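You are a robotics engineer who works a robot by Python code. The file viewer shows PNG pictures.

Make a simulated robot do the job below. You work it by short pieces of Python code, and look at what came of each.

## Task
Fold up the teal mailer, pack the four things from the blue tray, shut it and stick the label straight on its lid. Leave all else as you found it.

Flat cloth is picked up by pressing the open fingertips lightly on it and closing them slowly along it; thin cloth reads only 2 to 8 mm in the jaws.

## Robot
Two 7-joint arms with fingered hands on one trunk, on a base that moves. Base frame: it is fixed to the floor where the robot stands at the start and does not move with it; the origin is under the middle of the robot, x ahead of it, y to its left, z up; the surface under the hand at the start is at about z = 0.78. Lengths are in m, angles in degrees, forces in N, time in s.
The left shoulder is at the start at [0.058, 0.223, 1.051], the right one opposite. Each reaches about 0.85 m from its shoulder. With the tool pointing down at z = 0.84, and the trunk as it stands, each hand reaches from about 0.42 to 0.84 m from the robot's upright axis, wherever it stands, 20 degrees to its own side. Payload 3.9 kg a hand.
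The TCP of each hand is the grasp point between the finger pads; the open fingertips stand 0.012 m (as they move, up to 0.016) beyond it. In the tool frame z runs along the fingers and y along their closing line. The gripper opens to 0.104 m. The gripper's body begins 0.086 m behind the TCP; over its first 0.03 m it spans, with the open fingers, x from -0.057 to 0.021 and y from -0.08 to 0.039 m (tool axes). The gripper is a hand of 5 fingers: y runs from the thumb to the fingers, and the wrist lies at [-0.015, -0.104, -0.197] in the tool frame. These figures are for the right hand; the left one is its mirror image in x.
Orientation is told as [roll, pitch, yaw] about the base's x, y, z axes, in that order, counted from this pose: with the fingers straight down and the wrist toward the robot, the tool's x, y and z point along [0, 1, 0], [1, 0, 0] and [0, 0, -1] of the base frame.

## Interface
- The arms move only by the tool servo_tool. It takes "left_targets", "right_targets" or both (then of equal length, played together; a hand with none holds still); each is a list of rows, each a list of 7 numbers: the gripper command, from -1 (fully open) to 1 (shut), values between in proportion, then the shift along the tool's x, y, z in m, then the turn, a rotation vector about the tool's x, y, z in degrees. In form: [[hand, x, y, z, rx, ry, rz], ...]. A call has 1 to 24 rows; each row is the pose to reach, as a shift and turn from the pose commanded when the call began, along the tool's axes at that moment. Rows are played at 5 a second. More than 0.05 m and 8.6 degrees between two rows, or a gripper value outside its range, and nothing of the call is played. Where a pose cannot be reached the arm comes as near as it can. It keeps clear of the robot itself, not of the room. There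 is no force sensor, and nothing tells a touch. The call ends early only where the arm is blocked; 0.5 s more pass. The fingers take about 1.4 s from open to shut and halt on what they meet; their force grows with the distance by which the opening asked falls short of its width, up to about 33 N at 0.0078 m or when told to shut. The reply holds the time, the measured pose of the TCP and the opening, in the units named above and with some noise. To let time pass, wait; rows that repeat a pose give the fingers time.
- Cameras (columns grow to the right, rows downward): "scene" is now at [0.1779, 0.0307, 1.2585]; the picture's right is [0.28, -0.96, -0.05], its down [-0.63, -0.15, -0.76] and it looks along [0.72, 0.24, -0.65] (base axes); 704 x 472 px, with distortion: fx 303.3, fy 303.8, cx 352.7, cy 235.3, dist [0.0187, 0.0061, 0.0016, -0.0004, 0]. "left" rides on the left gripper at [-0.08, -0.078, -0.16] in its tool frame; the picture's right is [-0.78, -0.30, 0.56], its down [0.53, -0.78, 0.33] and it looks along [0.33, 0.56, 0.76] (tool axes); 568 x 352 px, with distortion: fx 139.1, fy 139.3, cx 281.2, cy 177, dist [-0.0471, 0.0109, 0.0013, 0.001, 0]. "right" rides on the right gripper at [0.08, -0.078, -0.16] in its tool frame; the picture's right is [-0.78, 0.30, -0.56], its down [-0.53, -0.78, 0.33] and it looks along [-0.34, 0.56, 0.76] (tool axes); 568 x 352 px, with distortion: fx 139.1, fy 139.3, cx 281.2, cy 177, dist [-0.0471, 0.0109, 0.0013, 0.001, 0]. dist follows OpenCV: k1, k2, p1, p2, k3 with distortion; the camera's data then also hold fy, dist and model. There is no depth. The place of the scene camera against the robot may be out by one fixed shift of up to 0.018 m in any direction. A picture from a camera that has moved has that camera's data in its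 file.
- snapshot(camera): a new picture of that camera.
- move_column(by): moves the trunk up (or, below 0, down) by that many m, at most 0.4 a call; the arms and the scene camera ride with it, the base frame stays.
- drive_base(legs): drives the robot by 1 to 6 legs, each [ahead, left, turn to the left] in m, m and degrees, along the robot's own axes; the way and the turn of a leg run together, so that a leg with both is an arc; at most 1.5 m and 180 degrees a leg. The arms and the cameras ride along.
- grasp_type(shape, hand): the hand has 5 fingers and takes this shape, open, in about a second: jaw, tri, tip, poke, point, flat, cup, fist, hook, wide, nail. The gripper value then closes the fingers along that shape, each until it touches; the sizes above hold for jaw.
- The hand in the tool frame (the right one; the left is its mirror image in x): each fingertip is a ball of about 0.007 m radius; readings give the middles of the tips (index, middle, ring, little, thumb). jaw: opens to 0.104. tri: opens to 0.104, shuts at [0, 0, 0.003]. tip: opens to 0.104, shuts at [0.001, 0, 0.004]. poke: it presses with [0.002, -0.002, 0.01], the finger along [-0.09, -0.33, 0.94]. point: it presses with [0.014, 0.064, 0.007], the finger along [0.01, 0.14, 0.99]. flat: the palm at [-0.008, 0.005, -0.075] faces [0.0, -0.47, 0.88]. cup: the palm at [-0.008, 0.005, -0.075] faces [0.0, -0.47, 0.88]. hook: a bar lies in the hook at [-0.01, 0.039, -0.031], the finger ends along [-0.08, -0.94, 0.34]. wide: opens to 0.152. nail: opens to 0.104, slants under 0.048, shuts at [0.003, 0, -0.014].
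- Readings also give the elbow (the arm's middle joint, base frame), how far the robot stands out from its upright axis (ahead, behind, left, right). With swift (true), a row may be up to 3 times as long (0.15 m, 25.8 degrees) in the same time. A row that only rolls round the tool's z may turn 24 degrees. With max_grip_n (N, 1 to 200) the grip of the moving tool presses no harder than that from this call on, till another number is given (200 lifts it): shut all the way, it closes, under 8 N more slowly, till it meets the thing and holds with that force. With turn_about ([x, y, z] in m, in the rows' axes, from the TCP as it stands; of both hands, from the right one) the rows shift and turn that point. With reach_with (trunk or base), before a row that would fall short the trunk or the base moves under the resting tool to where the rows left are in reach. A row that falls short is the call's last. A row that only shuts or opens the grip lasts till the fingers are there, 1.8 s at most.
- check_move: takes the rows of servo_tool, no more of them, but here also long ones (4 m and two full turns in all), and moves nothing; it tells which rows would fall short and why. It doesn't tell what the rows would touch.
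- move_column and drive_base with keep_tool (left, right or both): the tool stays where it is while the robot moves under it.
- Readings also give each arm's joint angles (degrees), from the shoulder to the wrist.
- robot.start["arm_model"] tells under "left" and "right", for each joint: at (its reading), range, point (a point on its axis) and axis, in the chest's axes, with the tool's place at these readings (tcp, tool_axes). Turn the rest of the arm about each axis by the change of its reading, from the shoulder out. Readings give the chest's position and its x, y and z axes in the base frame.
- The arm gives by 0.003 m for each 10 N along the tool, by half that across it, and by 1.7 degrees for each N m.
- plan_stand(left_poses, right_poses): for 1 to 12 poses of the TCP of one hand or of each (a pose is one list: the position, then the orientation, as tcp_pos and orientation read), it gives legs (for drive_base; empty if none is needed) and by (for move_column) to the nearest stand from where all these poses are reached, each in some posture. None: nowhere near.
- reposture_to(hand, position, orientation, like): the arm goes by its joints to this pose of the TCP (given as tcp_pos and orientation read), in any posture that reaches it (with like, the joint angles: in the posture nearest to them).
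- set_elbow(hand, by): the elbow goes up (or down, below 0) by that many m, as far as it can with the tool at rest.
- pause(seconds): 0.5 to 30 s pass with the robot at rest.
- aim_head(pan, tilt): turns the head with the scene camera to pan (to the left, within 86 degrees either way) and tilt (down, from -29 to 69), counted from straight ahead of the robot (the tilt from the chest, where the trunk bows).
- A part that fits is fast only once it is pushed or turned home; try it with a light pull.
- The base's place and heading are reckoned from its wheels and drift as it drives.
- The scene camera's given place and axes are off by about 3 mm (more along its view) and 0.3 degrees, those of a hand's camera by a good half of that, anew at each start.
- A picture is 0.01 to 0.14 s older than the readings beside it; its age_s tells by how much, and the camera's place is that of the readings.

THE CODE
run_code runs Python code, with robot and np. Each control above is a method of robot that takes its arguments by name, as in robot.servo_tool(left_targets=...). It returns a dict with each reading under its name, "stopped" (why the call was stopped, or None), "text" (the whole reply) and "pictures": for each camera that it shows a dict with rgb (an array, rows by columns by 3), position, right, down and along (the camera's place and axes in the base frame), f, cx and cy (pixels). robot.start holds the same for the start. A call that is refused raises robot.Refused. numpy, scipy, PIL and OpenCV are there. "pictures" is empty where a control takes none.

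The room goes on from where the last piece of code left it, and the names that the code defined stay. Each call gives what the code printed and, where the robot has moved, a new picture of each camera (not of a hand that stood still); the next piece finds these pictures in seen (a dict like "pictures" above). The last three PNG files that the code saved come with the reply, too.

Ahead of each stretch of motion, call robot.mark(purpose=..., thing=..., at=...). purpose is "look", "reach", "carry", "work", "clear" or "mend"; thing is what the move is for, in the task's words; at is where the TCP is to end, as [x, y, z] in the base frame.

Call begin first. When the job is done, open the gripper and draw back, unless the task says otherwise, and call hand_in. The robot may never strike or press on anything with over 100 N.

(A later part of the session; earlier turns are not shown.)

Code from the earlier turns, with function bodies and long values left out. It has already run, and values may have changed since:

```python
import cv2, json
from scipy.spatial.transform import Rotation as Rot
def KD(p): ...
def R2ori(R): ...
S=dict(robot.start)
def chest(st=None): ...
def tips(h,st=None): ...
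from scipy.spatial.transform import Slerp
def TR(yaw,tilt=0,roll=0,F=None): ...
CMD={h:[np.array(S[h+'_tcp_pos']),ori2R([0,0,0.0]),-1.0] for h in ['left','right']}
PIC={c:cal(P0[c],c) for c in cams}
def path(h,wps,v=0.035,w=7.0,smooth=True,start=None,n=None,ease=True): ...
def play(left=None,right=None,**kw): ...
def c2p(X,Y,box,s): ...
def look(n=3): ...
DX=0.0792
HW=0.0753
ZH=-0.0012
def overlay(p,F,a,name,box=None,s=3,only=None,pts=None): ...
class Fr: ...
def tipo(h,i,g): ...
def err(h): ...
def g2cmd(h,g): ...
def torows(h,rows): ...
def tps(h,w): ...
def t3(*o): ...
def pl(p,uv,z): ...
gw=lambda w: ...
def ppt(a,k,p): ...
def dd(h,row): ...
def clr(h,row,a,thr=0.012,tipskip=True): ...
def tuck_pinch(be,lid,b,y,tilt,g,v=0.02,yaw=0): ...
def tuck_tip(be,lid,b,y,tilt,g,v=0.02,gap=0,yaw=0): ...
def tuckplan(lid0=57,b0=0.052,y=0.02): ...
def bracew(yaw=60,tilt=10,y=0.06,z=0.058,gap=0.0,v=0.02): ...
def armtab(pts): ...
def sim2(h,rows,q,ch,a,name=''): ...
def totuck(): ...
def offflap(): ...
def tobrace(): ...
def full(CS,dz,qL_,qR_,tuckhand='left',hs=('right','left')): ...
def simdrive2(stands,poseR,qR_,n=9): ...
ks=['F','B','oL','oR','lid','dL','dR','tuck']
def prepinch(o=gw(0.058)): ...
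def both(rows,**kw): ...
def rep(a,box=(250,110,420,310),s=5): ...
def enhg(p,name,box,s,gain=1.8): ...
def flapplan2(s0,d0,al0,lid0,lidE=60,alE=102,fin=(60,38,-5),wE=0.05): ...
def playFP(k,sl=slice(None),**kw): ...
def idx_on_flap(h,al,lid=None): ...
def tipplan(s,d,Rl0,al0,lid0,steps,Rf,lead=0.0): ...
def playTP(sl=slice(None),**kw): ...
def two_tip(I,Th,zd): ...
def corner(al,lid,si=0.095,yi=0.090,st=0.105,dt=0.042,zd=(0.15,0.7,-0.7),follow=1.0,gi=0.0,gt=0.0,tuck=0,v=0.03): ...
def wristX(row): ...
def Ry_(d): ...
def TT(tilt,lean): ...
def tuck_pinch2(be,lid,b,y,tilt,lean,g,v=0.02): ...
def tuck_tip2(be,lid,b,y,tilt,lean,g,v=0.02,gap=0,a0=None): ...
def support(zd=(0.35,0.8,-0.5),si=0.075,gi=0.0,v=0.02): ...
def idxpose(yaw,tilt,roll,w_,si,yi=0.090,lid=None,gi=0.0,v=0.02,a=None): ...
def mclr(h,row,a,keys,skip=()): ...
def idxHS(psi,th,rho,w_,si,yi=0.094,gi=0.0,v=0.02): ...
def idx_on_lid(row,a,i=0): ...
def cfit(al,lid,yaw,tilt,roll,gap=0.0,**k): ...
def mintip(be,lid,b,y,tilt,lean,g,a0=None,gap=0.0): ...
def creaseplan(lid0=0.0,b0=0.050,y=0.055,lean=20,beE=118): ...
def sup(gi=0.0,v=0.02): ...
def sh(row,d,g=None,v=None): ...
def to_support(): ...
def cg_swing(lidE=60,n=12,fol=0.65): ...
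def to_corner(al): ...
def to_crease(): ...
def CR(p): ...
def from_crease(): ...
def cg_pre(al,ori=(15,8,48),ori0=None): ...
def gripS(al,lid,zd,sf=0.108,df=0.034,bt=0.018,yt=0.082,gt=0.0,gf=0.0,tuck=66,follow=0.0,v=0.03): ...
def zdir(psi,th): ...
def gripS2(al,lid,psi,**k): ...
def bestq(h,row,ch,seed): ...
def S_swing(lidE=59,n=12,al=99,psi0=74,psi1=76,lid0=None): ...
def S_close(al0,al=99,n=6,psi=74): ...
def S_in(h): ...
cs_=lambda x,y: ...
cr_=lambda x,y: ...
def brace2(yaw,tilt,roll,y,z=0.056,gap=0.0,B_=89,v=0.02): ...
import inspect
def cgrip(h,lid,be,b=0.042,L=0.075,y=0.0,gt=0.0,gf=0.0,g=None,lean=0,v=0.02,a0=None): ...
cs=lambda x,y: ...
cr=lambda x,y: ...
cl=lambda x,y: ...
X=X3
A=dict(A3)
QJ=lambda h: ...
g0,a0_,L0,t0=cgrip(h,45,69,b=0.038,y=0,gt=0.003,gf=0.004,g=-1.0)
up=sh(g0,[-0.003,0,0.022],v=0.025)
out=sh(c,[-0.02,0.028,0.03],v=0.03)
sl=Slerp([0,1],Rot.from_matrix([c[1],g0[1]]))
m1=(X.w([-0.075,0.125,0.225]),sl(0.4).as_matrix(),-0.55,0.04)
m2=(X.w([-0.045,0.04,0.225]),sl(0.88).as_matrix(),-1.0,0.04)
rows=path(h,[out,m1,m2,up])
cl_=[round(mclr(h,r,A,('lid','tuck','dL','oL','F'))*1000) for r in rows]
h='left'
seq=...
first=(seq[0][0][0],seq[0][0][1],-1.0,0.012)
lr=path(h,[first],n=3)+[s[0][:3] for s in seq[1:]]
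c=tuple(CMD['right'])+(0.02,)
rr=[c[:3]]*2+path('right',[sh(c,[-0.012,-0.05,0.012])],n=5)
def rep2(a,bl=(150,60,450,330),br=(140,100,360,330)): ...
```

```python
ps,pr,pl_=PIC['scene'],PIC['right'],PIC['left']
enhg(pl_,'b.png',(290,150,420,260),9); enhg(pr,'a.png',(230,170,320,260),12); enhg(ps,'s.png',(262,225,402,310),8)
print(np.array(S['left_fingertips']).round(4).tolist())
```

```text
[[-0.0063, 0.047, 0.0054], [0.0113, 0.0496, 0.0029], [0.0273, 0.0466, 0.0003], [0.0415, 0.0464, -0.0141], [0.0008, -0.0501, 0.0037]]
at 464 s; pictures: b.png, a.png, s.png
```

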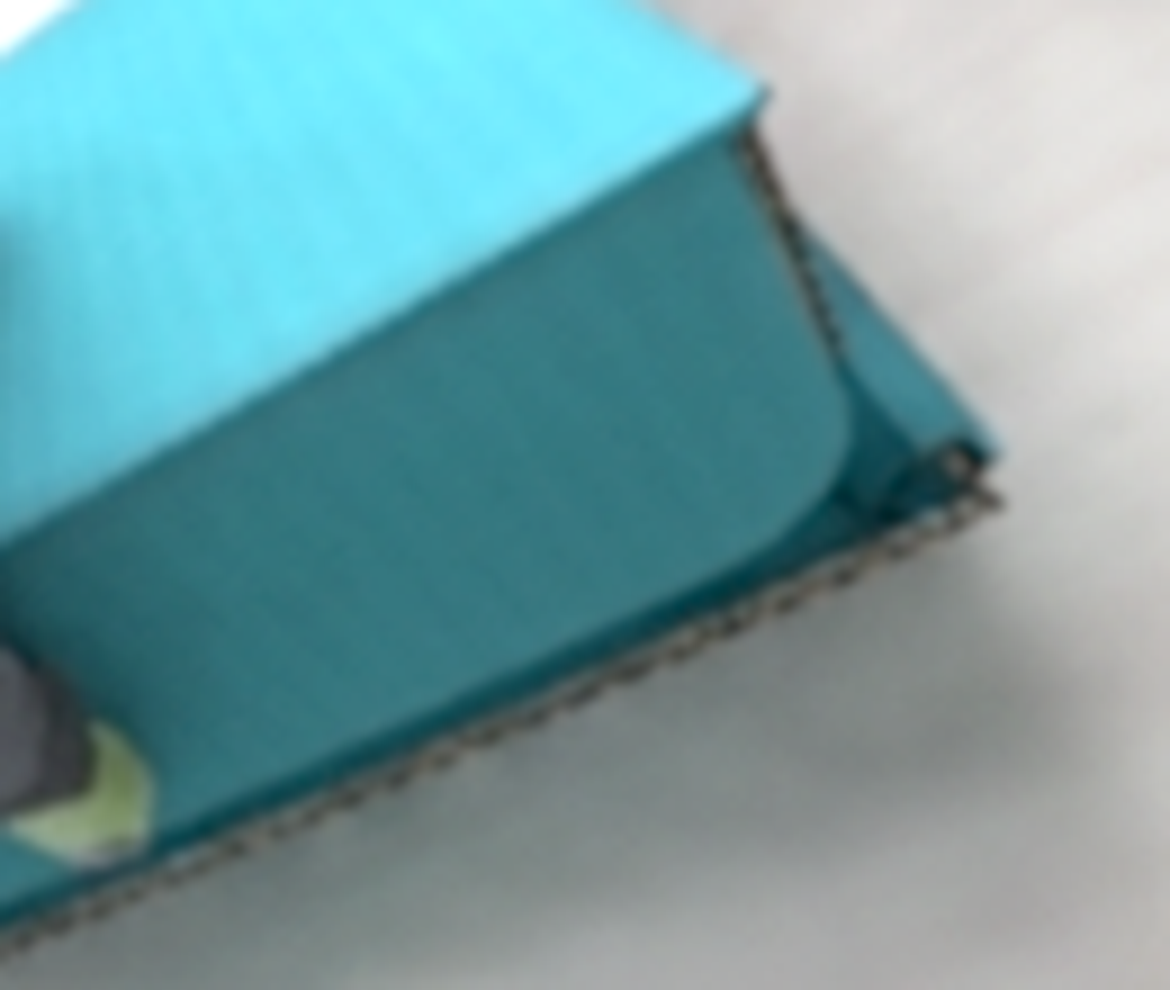

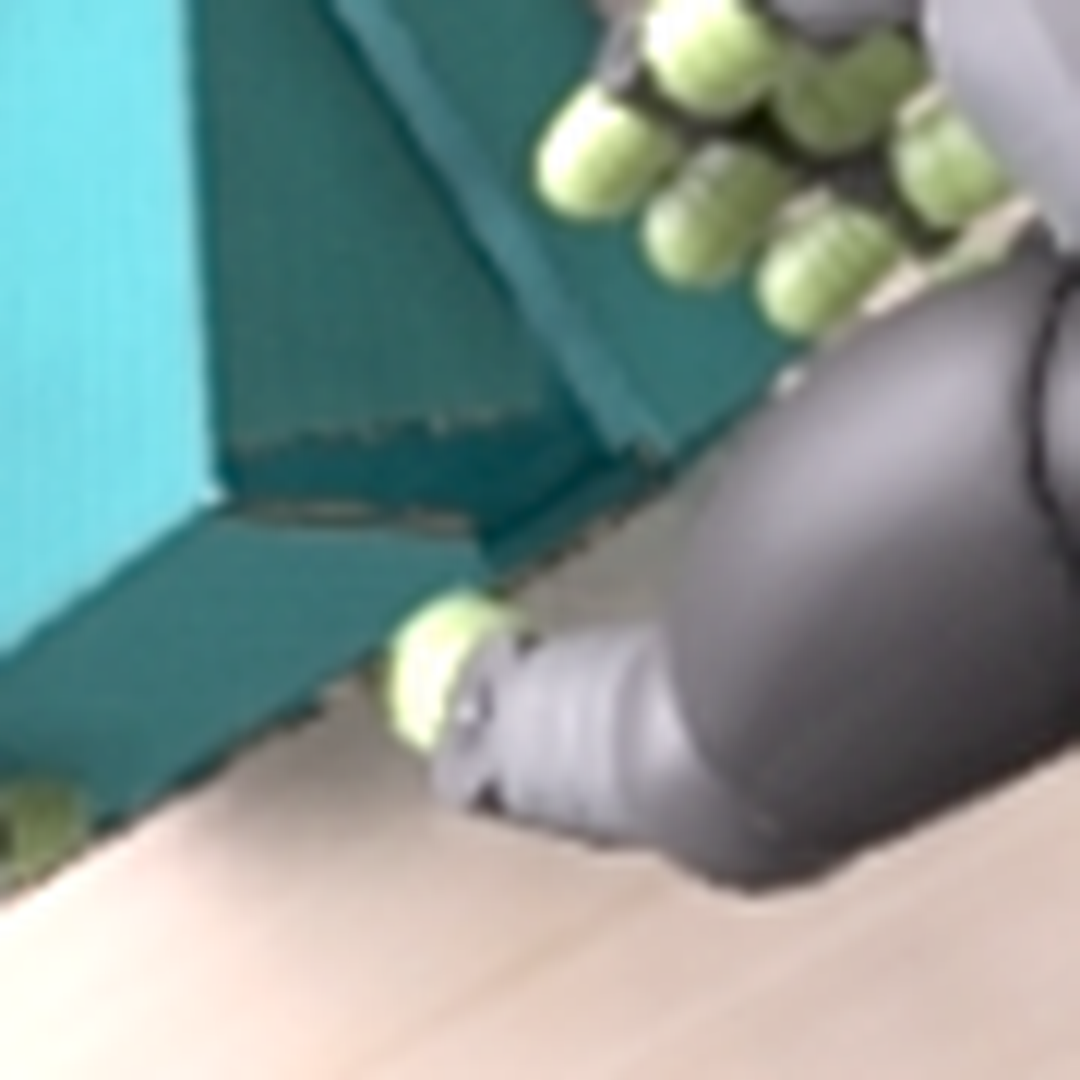

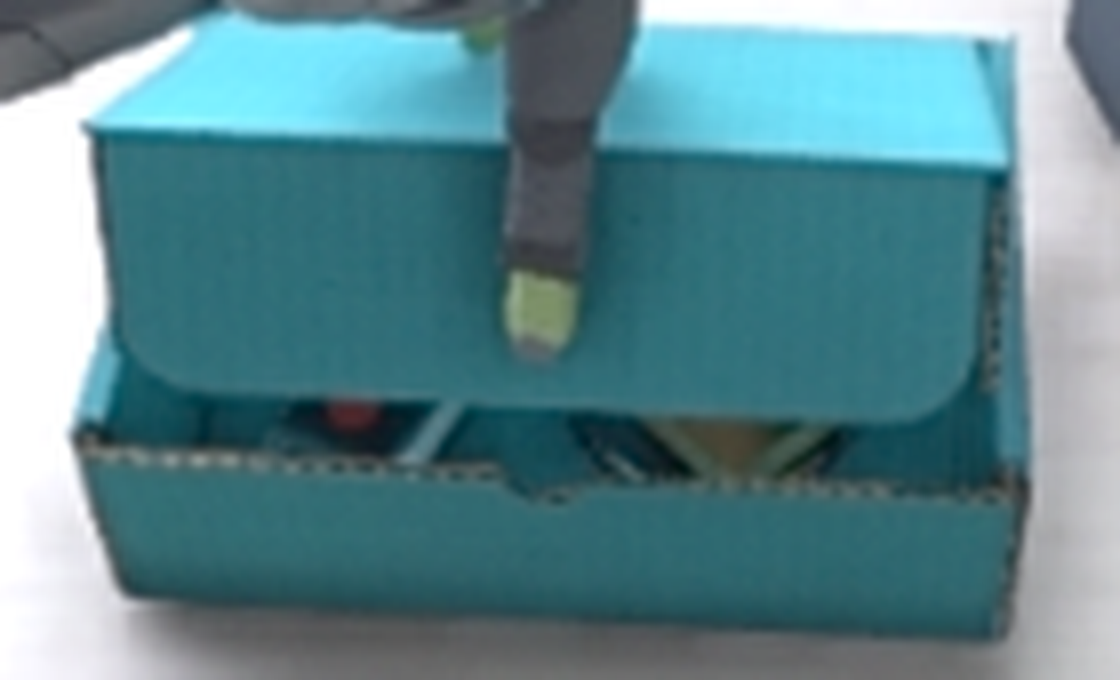

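```python
def ray(p,uv):
    a=pl(p,uv,0.0); return np.array(p['position']),a
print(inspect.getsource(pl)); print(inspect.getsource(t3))
def edge_xz(obs,F=None):
    """an edge parallel to box y, seen as points in several pictures -> (x,z)"""
    F=F or X; M=[];b=[]
    for p,uv in obs:
        P0=F.l(np.array(pl(p,uv,0.0))); P1=F.l(np.array(pl(p,uv,0.1))); d=(P1-P0)[[0,2]]; n=np.array([d[1],-d[0]])/np.linalg.norm(d); M.append(n); b.append(n@P0[[0,2]])
    s=np.linalg.lstsq(np.array(M),np.array(b),rcond=None)[0]; return s.round(4),((np.array(M)@s-b)*1000).round(1)
s_=lambda x,y:(ps,c2p(x,y,(262,225),8)); l_=lambda x,y:(pl_,c2p(x,y,(290,150),9))
print('tuck tip',edge_xz([s_(300,398),s_(800,419),l_(300,775),l_(700,575)]))
print('wall top mid',edge_xz([s_(250,461),s_(800,487),l_(300,815),l_(800,593)]))
print('ridge',edge_xz([s_(300,135),s_(800,156),l_(100,488),l_(600,190)]))
print(X.l(np.array(pl_['position'])),X.l(np.array(ps['position'])))
```

```text
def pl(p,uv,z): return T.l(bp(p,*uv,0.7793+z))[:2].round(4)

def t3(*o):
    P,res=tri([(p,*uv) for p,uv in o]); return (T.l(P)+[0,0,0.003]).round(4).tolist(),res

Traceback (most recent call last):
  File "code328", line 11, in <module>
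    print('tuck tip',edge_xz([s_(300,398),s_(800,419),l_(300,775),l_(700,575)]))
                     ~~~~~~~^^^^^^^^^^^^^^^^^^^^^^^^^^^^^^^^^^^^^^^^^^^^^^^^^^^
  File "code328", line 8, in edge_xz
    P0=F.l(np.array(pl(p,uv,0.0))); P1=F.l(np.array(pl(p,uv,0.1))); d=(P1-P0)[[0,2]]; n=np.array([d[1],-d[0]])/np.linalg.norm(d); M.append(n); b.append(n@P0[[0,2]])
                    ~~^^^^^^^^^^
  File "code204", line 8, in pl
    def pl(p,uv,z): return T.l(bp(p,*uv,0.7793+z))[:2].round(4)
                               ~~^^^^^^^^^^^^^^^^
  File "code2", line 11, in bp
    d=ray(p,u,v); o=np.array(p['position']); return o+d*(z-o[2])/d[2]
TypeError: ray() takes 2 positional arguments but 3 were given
at 464 s; pictures: none, as the robot has not moved
```

```python
def ray(p,u,v):
    K,D=KD(p)
    n=cv2.undistortPointsIter(np.array([[[u,v]]],float),K,D,None,None,(cv2.TERM_CRITERIA_COUNT|cv2.TERM_CRITERIA_EPS,100,1e-9))[0,0]
    d=CR(p).T@np.array([n[0],n[1],1.]); return d/np.linalg.norm(d)
def edge_xz(obs,F=None):
    F=F or X; M=[];b=[]
    for p,uv in obs:
        P0=F.l(np.array(p['position'])); d=(F.R.T@ray(p,*uv))[[0,2]]; n=np.array([d[1],-d[0]])/np.linalg.norm(d); M.append(n); b.append(n@P0[[0,2]])
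    s=np.linalg.lstsq(np.array(M),np.array(b),rcond=None)[0]; return s.round(4),((np.array(M)@s-b)*1000).round(1)
print('tuck tip',edge_xz([s_(300,398),s_(800,419),l_(300,775),l_(700,575)]))
print('wall top mid',edge_xz([s_(250,461),s_(800,487),l_(300,815),l_(800,593)]))
print('ridge',edge_xz([s_(300,135),s_(800,156),l_(100,488),l_(600,190)]))
print(X.l(np.array(pl_['position'])),X.l(np.array(ps['position'])))
```

```text
tuck tip (array([-0.0821,  0.0929]), array([-0.4,  0.4, -0.7,  0.7]))
wall top mid (array([-0.0864,  0.0711]), array([-0.1,  0.1,  0.3, -0.3]))
ridge (array([-0.0527,  0.1558]), array([-0.1,  0.1, -0.2,  0.2]))
[-0.10235817 -0.08159474  0.28802285] [-0.44481922 -0.06826538  0.57259006]
at 464 s; pictures: none, as the robot has not moved
```

```python
HG=ppt(A,'B',(DX+HW,0,ZH)); print(HG)
def swing(c,dphi,din=0.0,dz=0.0,g=None):
    Rr=Ry_(-dphi); p=X.l(c[0]); rad=np.array([0.93,0,-0.37])
    return (X.w(HG+Rr@(p+rad*din-HG)+[0,0,dz]),X.R@Rr@X.R.T@c[1],c[2] if g is None else g)
cL=tuple(CMD['left'])
t=swing(cL,4,0.004); print(X.l(cL[0]),X.l(t[0]),R2ori(X.R.T@t[1]))
rows=[swing(cL,d,i) for d,i in ((1,0.0015),(2.3,0.003),(3.5,0.004))]
assert X.l(t[0])[2]<X.l(cL[0])[2]
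robot.mark(purpose='work',thing='mailer tuck flap',at=rows[-1][0].tolist())
play(left=rows)
A.update(lid=60,tuck=102); rep2(A)
enhg(PIC['left'],'b.png',(290,150,420,260),9); enhg(PIC['scene'],'a.png',(262,225,402,310),8)
```

```text
[0.07603351 0.         0.07403339]
[-2.85257996e-02  7.56823224e-18  1.25098194e-01] [-2.80190210e-02  3.39193089e-18  1.16463213e-01] [ 5.78481586e-17 -2.88077476e+00 -7.66997100e-16]
left w 0.086 err [-1.9 -2.1  1.1] [[0.019, -0.008, 0.117], [0.02, 0.009, 0.118], [0.017, 0.025, 0.12], [0.016, 0.041, 0.135], [-0.08, -0.001, 0.114]]
at 465 s; pictures: scene, left, s.png, b.png, a.png
```

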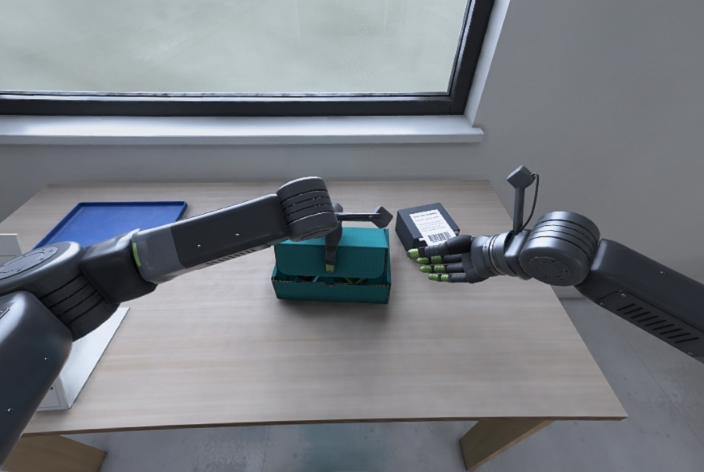

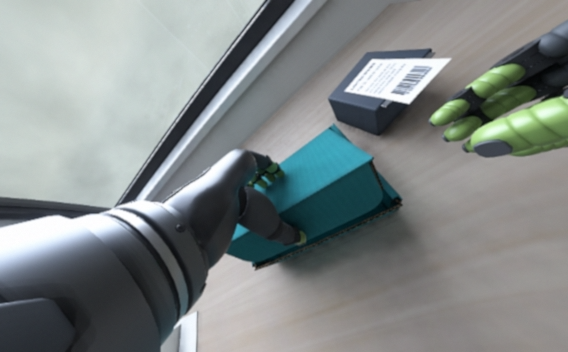

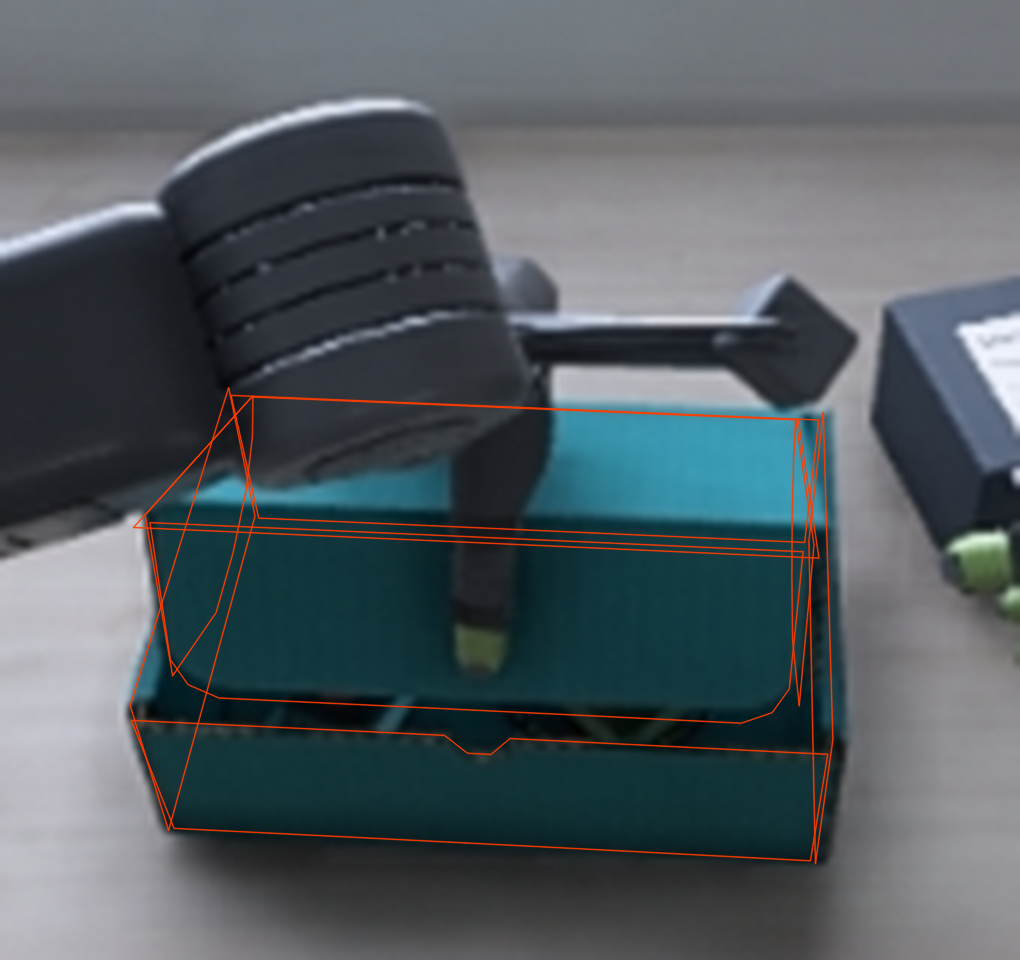

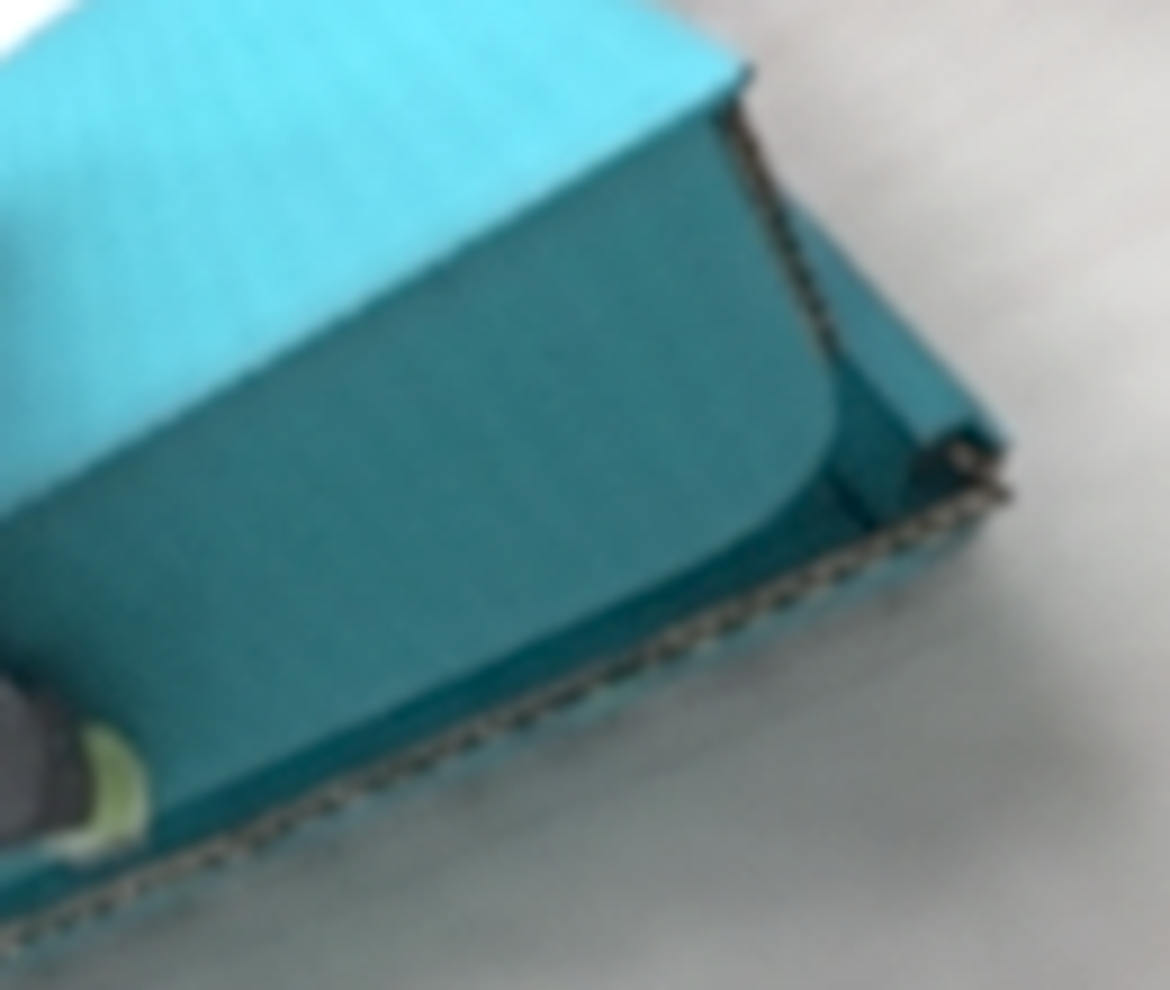

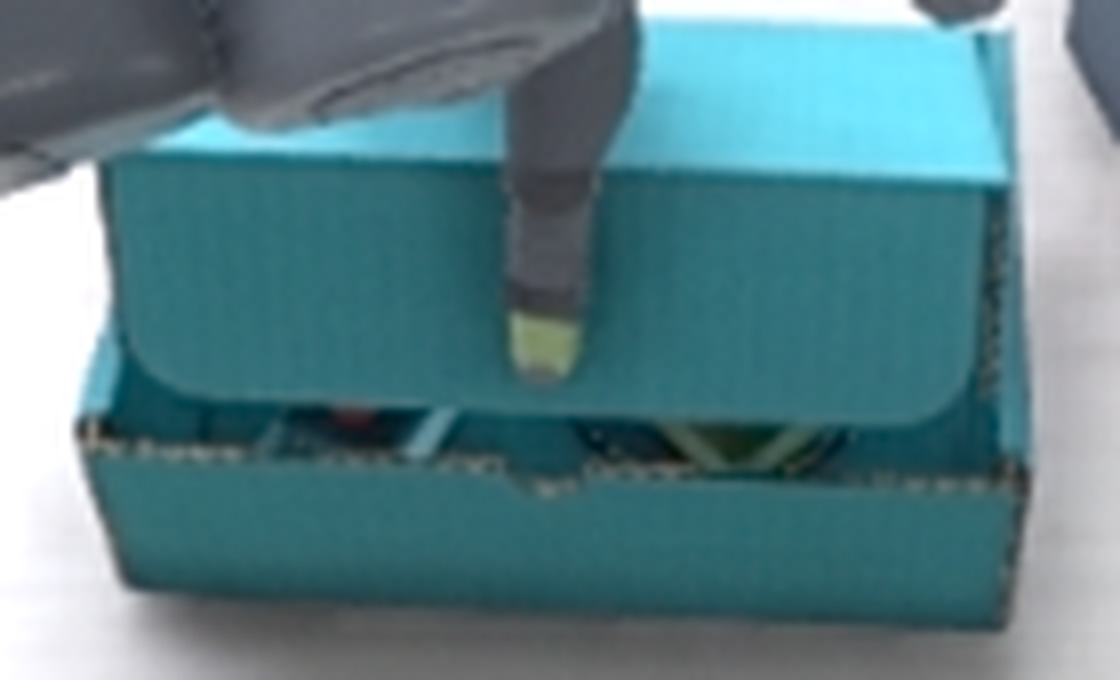

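```python
ps,pl_=PIC['scene'],PIC['left']
tt=edge_xz([s_(300,402),s_(800,421),l_(300,752),l_(700,557)])[0]; wt=edge_xz([s_(250,452),s_(800,476),l_(300,810),l_(800,585)])[0]; rg_=edge_xz([s_(300,157),s_(800,175),l_(100,460),l_(600,163)])[0]
print(tt,wt,rg_)
hg=np.array([0.0775+wt[0]+0.0864,0.074]); print('r tip',np.linalg.norm(tt-hg),'r wall inner',np.linalg.norm(wt+[0.0015,0]-hg),'phi',np.degrees(np.arctan2(hg[0]-rg_[0],rg_[1]-hg[1])),'dir',np.degrees(np.arctan2(rg_[0]-tt[0],tt[1]-rg_[1])))
th=X.l(tips('left'))[4]; print(th)
print(edge_xz([s_(545,362),l_(100,815)]))
overlay(ps,X,A,'s.png',(300,230,370,300),14,only=[],pts=tips('left'));overlay(pl_,X,A,'b.png',(240,150,340,260),9,only=[],pts=tips('left'))
```

```text
[-0.0777  0.0857] [-0.0829  0.0704] [-0.0521  0.148 ]
r tip 0.15913070099763907 r wall inner 0.1624398965771648 phi 60.92712439841286 dir 157.66150767797822
[-0.07978121 -0.00146308  0.11350394]
(array([-0.0787,  0.1066]), array([0., 0.]))
at 465 s; pictures: s.png, b.png
```

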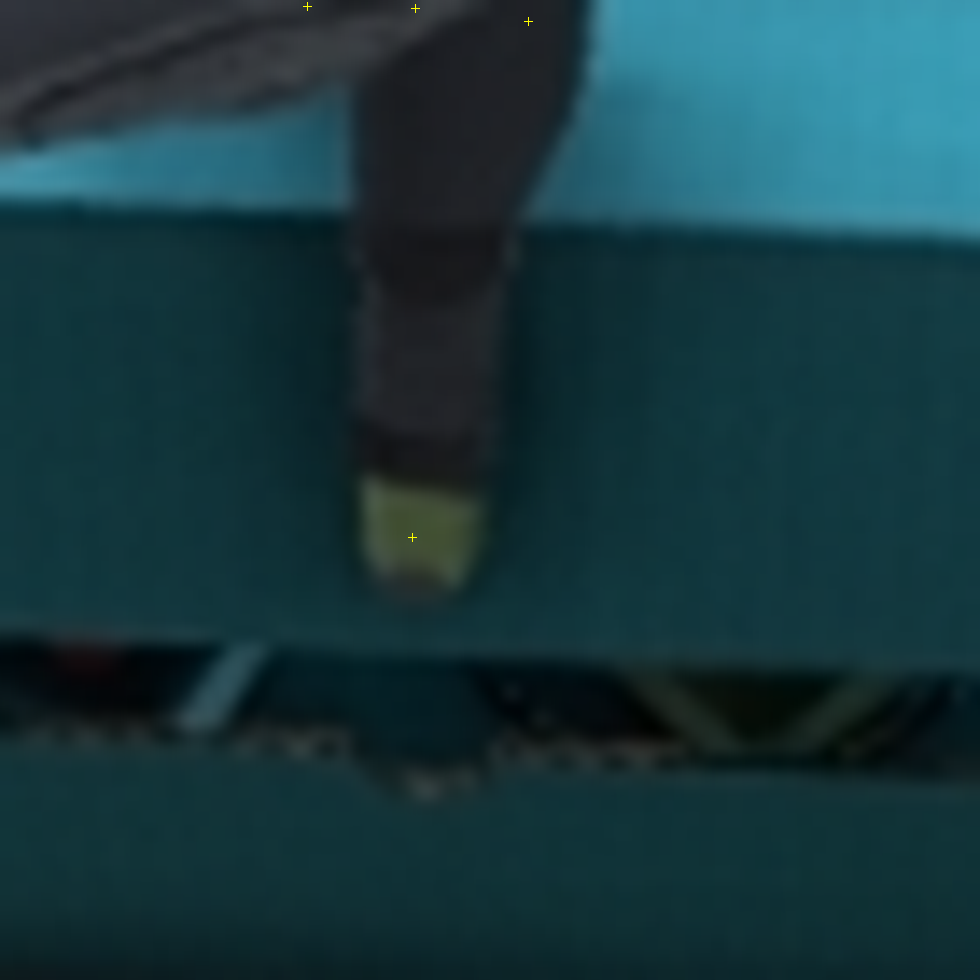

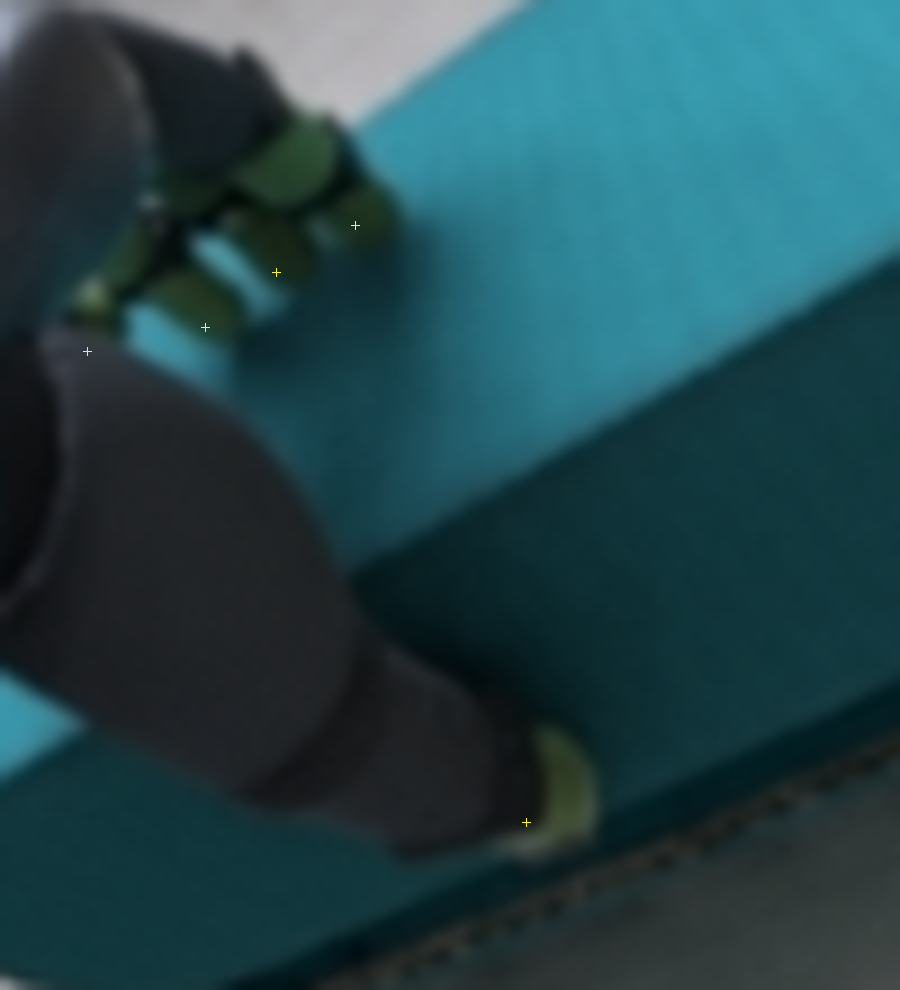

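```python
X=Fr(*X.w([0.0035,0,0])[:2],X.yaw,X.o[2]); HG=np.array([0.0765,0,0.074])
cL=tuple(CMD['left'])
rows=[swing(cL,d,i) for d,i in ((1.2,0.0003),(3.2,0.0007),(5.2,0.001),(7.2,0.001),(9,0.001),(10,0.001))]
print([ (X.l(r[0]+r[1]@np.array(S['left_fingertips'][4]))).round(4).tolist() for r in rows[-1:]])
robot.mark(purpose='work',thing='mailer lid',at=rows[-1][0].tolist())
play(left=rows)
A.update(lid=68.5,tuck=98); rep2(A)
enhg(PIC['left'],'b.png',(290,150,420,260),9); enhg(PIC['right'],'a.png',(220,150,320,260),10)
```

```text
[[-0.0847, 0.0008, 0.0842]]
left w 0.0833 err [-1.6 -0.9  4.8] [[0.009, -0.007, 0.109], [0.01, 0.01, 0.108], [0.004, 0.026, 0.112], [0.002, 0.041, 0.125], [-0.082, -0.001, 0.088]]
at 467 s; pictures: scene, left, s.png, b.png, a.png
```

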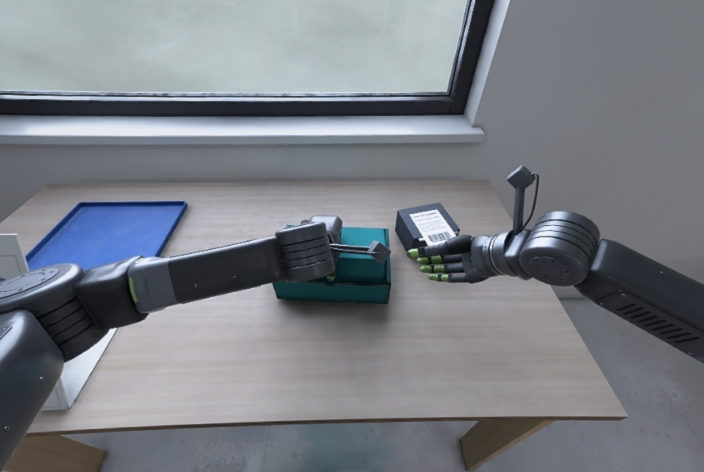

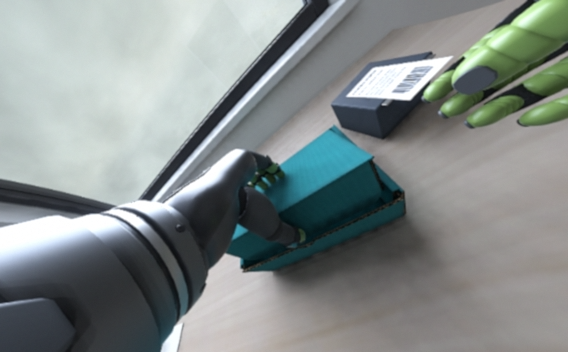

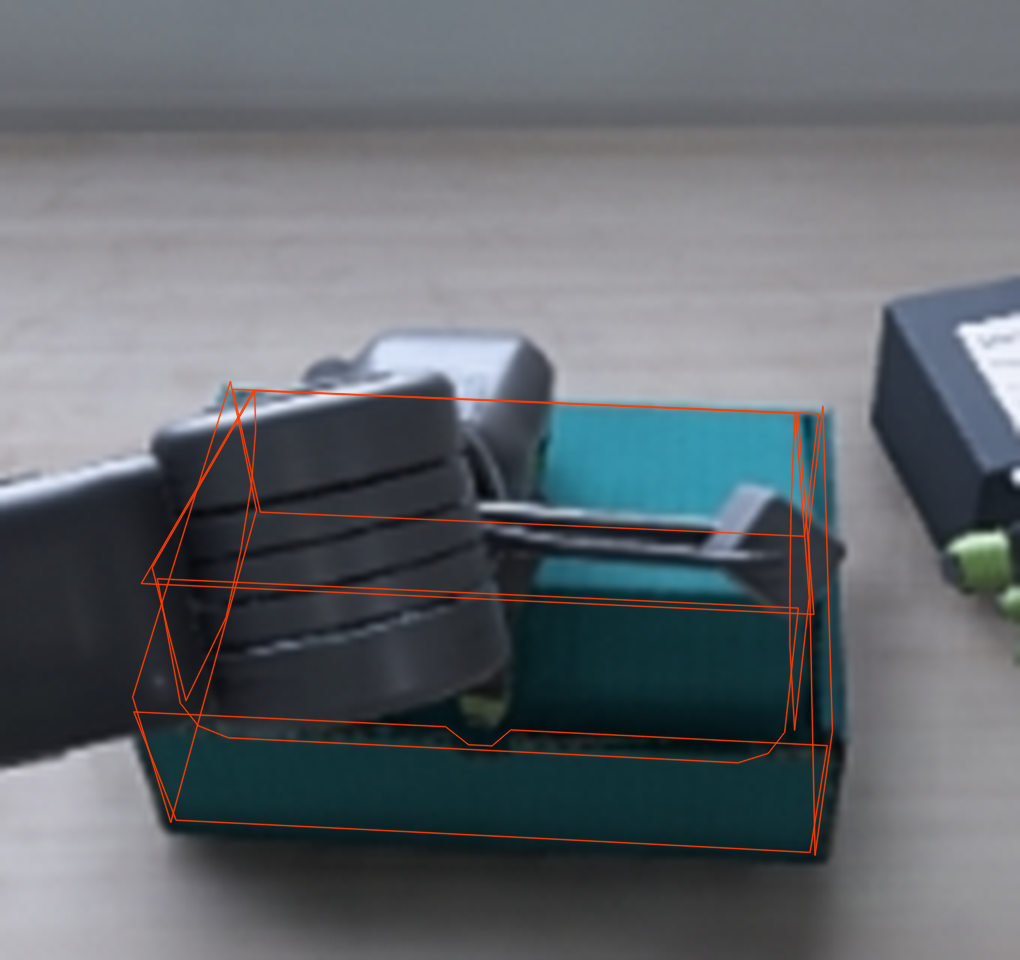

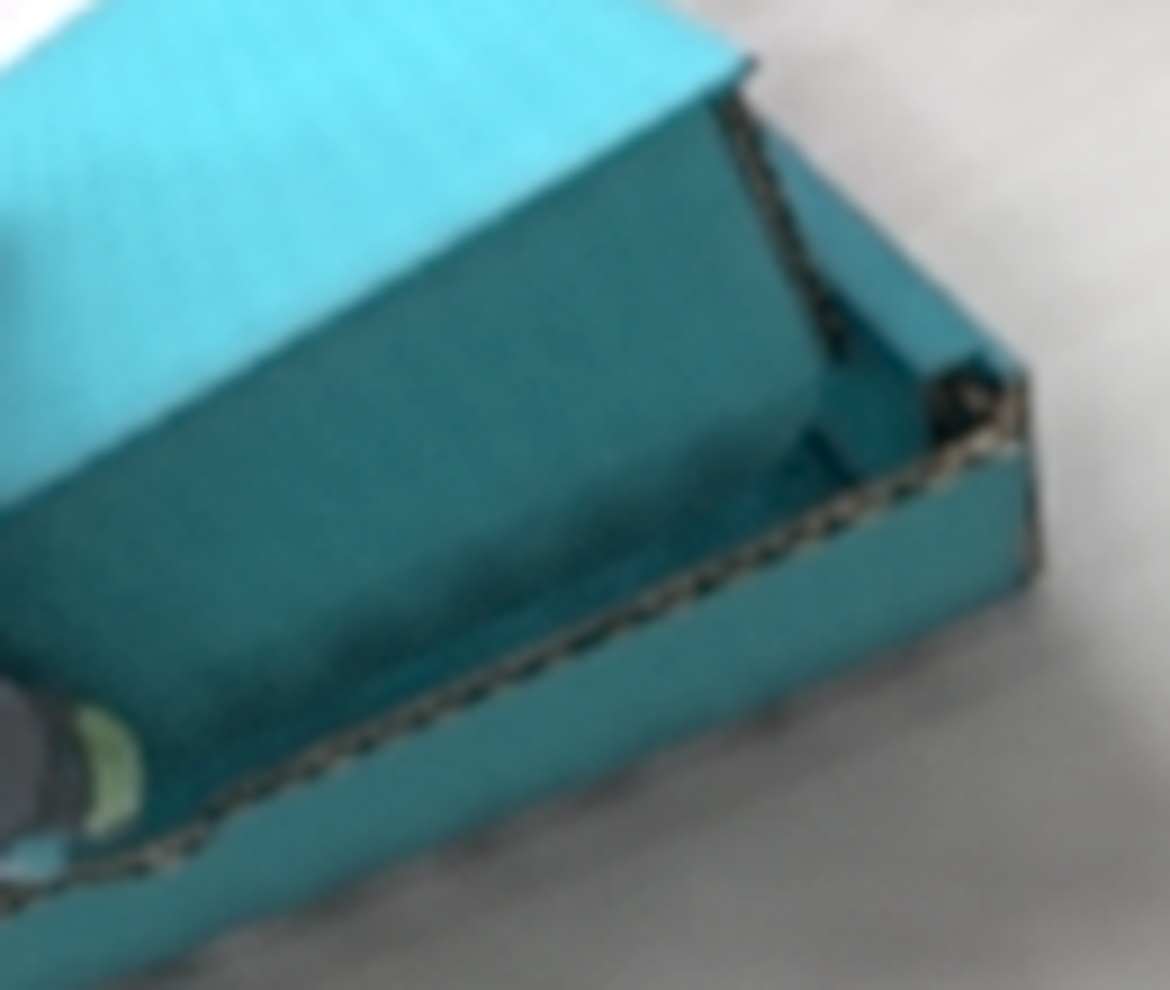

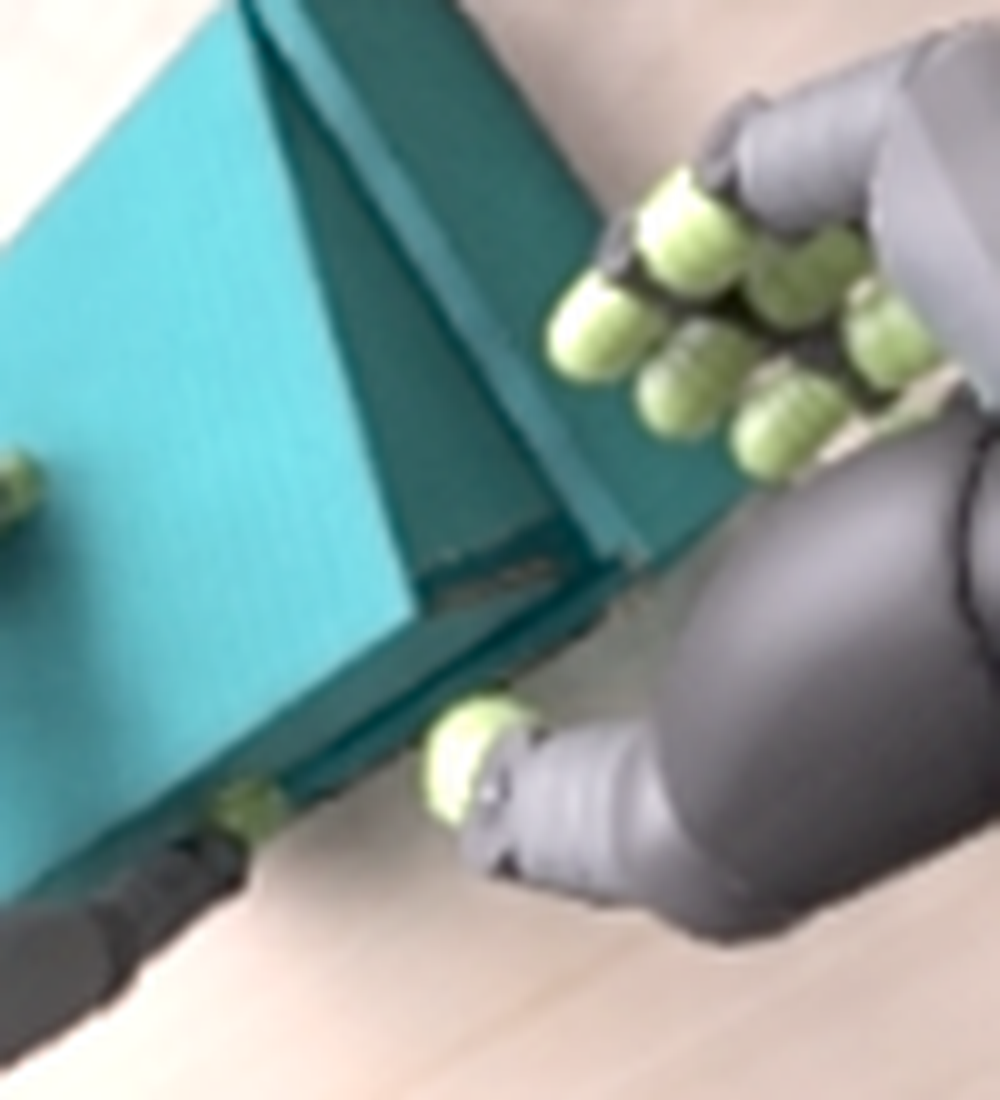

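```python
h='left'; cL=tuple(CMD[h])
f0=X.l(cL[0]+cL[1]@tipo(h,0,gw(0.083))); t0=-R2ori(X.R.T@cL[1])[1]; print(f0,t0)
def frow(dphi,tilt,w,d=(0,0,0),v=0.02):
    g=gw(w); Rl=TR(0,tilt,0); f=HG+Ry_(-dphi)@(f0-HG)+np.array(d,float); return (X.w(f-Rl@tipo(h,0,g)),X.R@Rl,g,v)
rows=[frow(2.5,t0-1.5,0.083)[:2]+(cL[2],),frow(6,t0-5,0.083),frow(9.5,t0-9,0.088),frow(12.5,t0-14,0.088),frow(14,t0-19,0.088),frow(14,t0-23,0.088)]
for r in rows: print(tps(h,r)[[0,4]].round(3).tolist())
sim2(h,rows,QJ(h),chest(),A)
robot.mark(purpose='work',thing='mailer lid',at=rows[-1][0].tolist())
play(left=[r[:3] for r in rows])
A.update(lid=79,tuck=90); rep2(A)
```

```text
[ 0.01199825 -0.006       0.10508683] 12.38077476496639
[[0.007, -0.006, 0.101], [-0.082, 0.0, 0.085]]
[[0.009, -0.006, 0.098], [-0.088, 0.0, 0.087]]
[[0.008, -0.006, 0.094], [-0.095, 0.0, 0.089]]
[[0.007, -0.006, 0.09], [-0.096, 0.0, 0.094]]
[[0.006, -0.006, 0.089], [-0.096, 0.0, 0.101]]
[[0.006, -0.006, 0.089], [-0.095, 0.0, 0.109]]
l                 6 rows e0 margin 29 arm-card 16 arm-table 24 arm-lid 13 hand-card 35 hand-disp 17 dq 6 [ 74  22 -75  92  49 -86  62] elbow [0.07 0.27 0.28]
left w 0.0863 err [ 0.4 -1.9  3. ] [[0.005, -0.008, 0.092], [0.008, 0.01, 0.091], [0.002, 0.025, 0.096], [0.006, 0.04, 0.11], [-0.092, -0.002, 0.109]]
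at 469 s; pictures: scene, left, s.png, a.png, b.png
```

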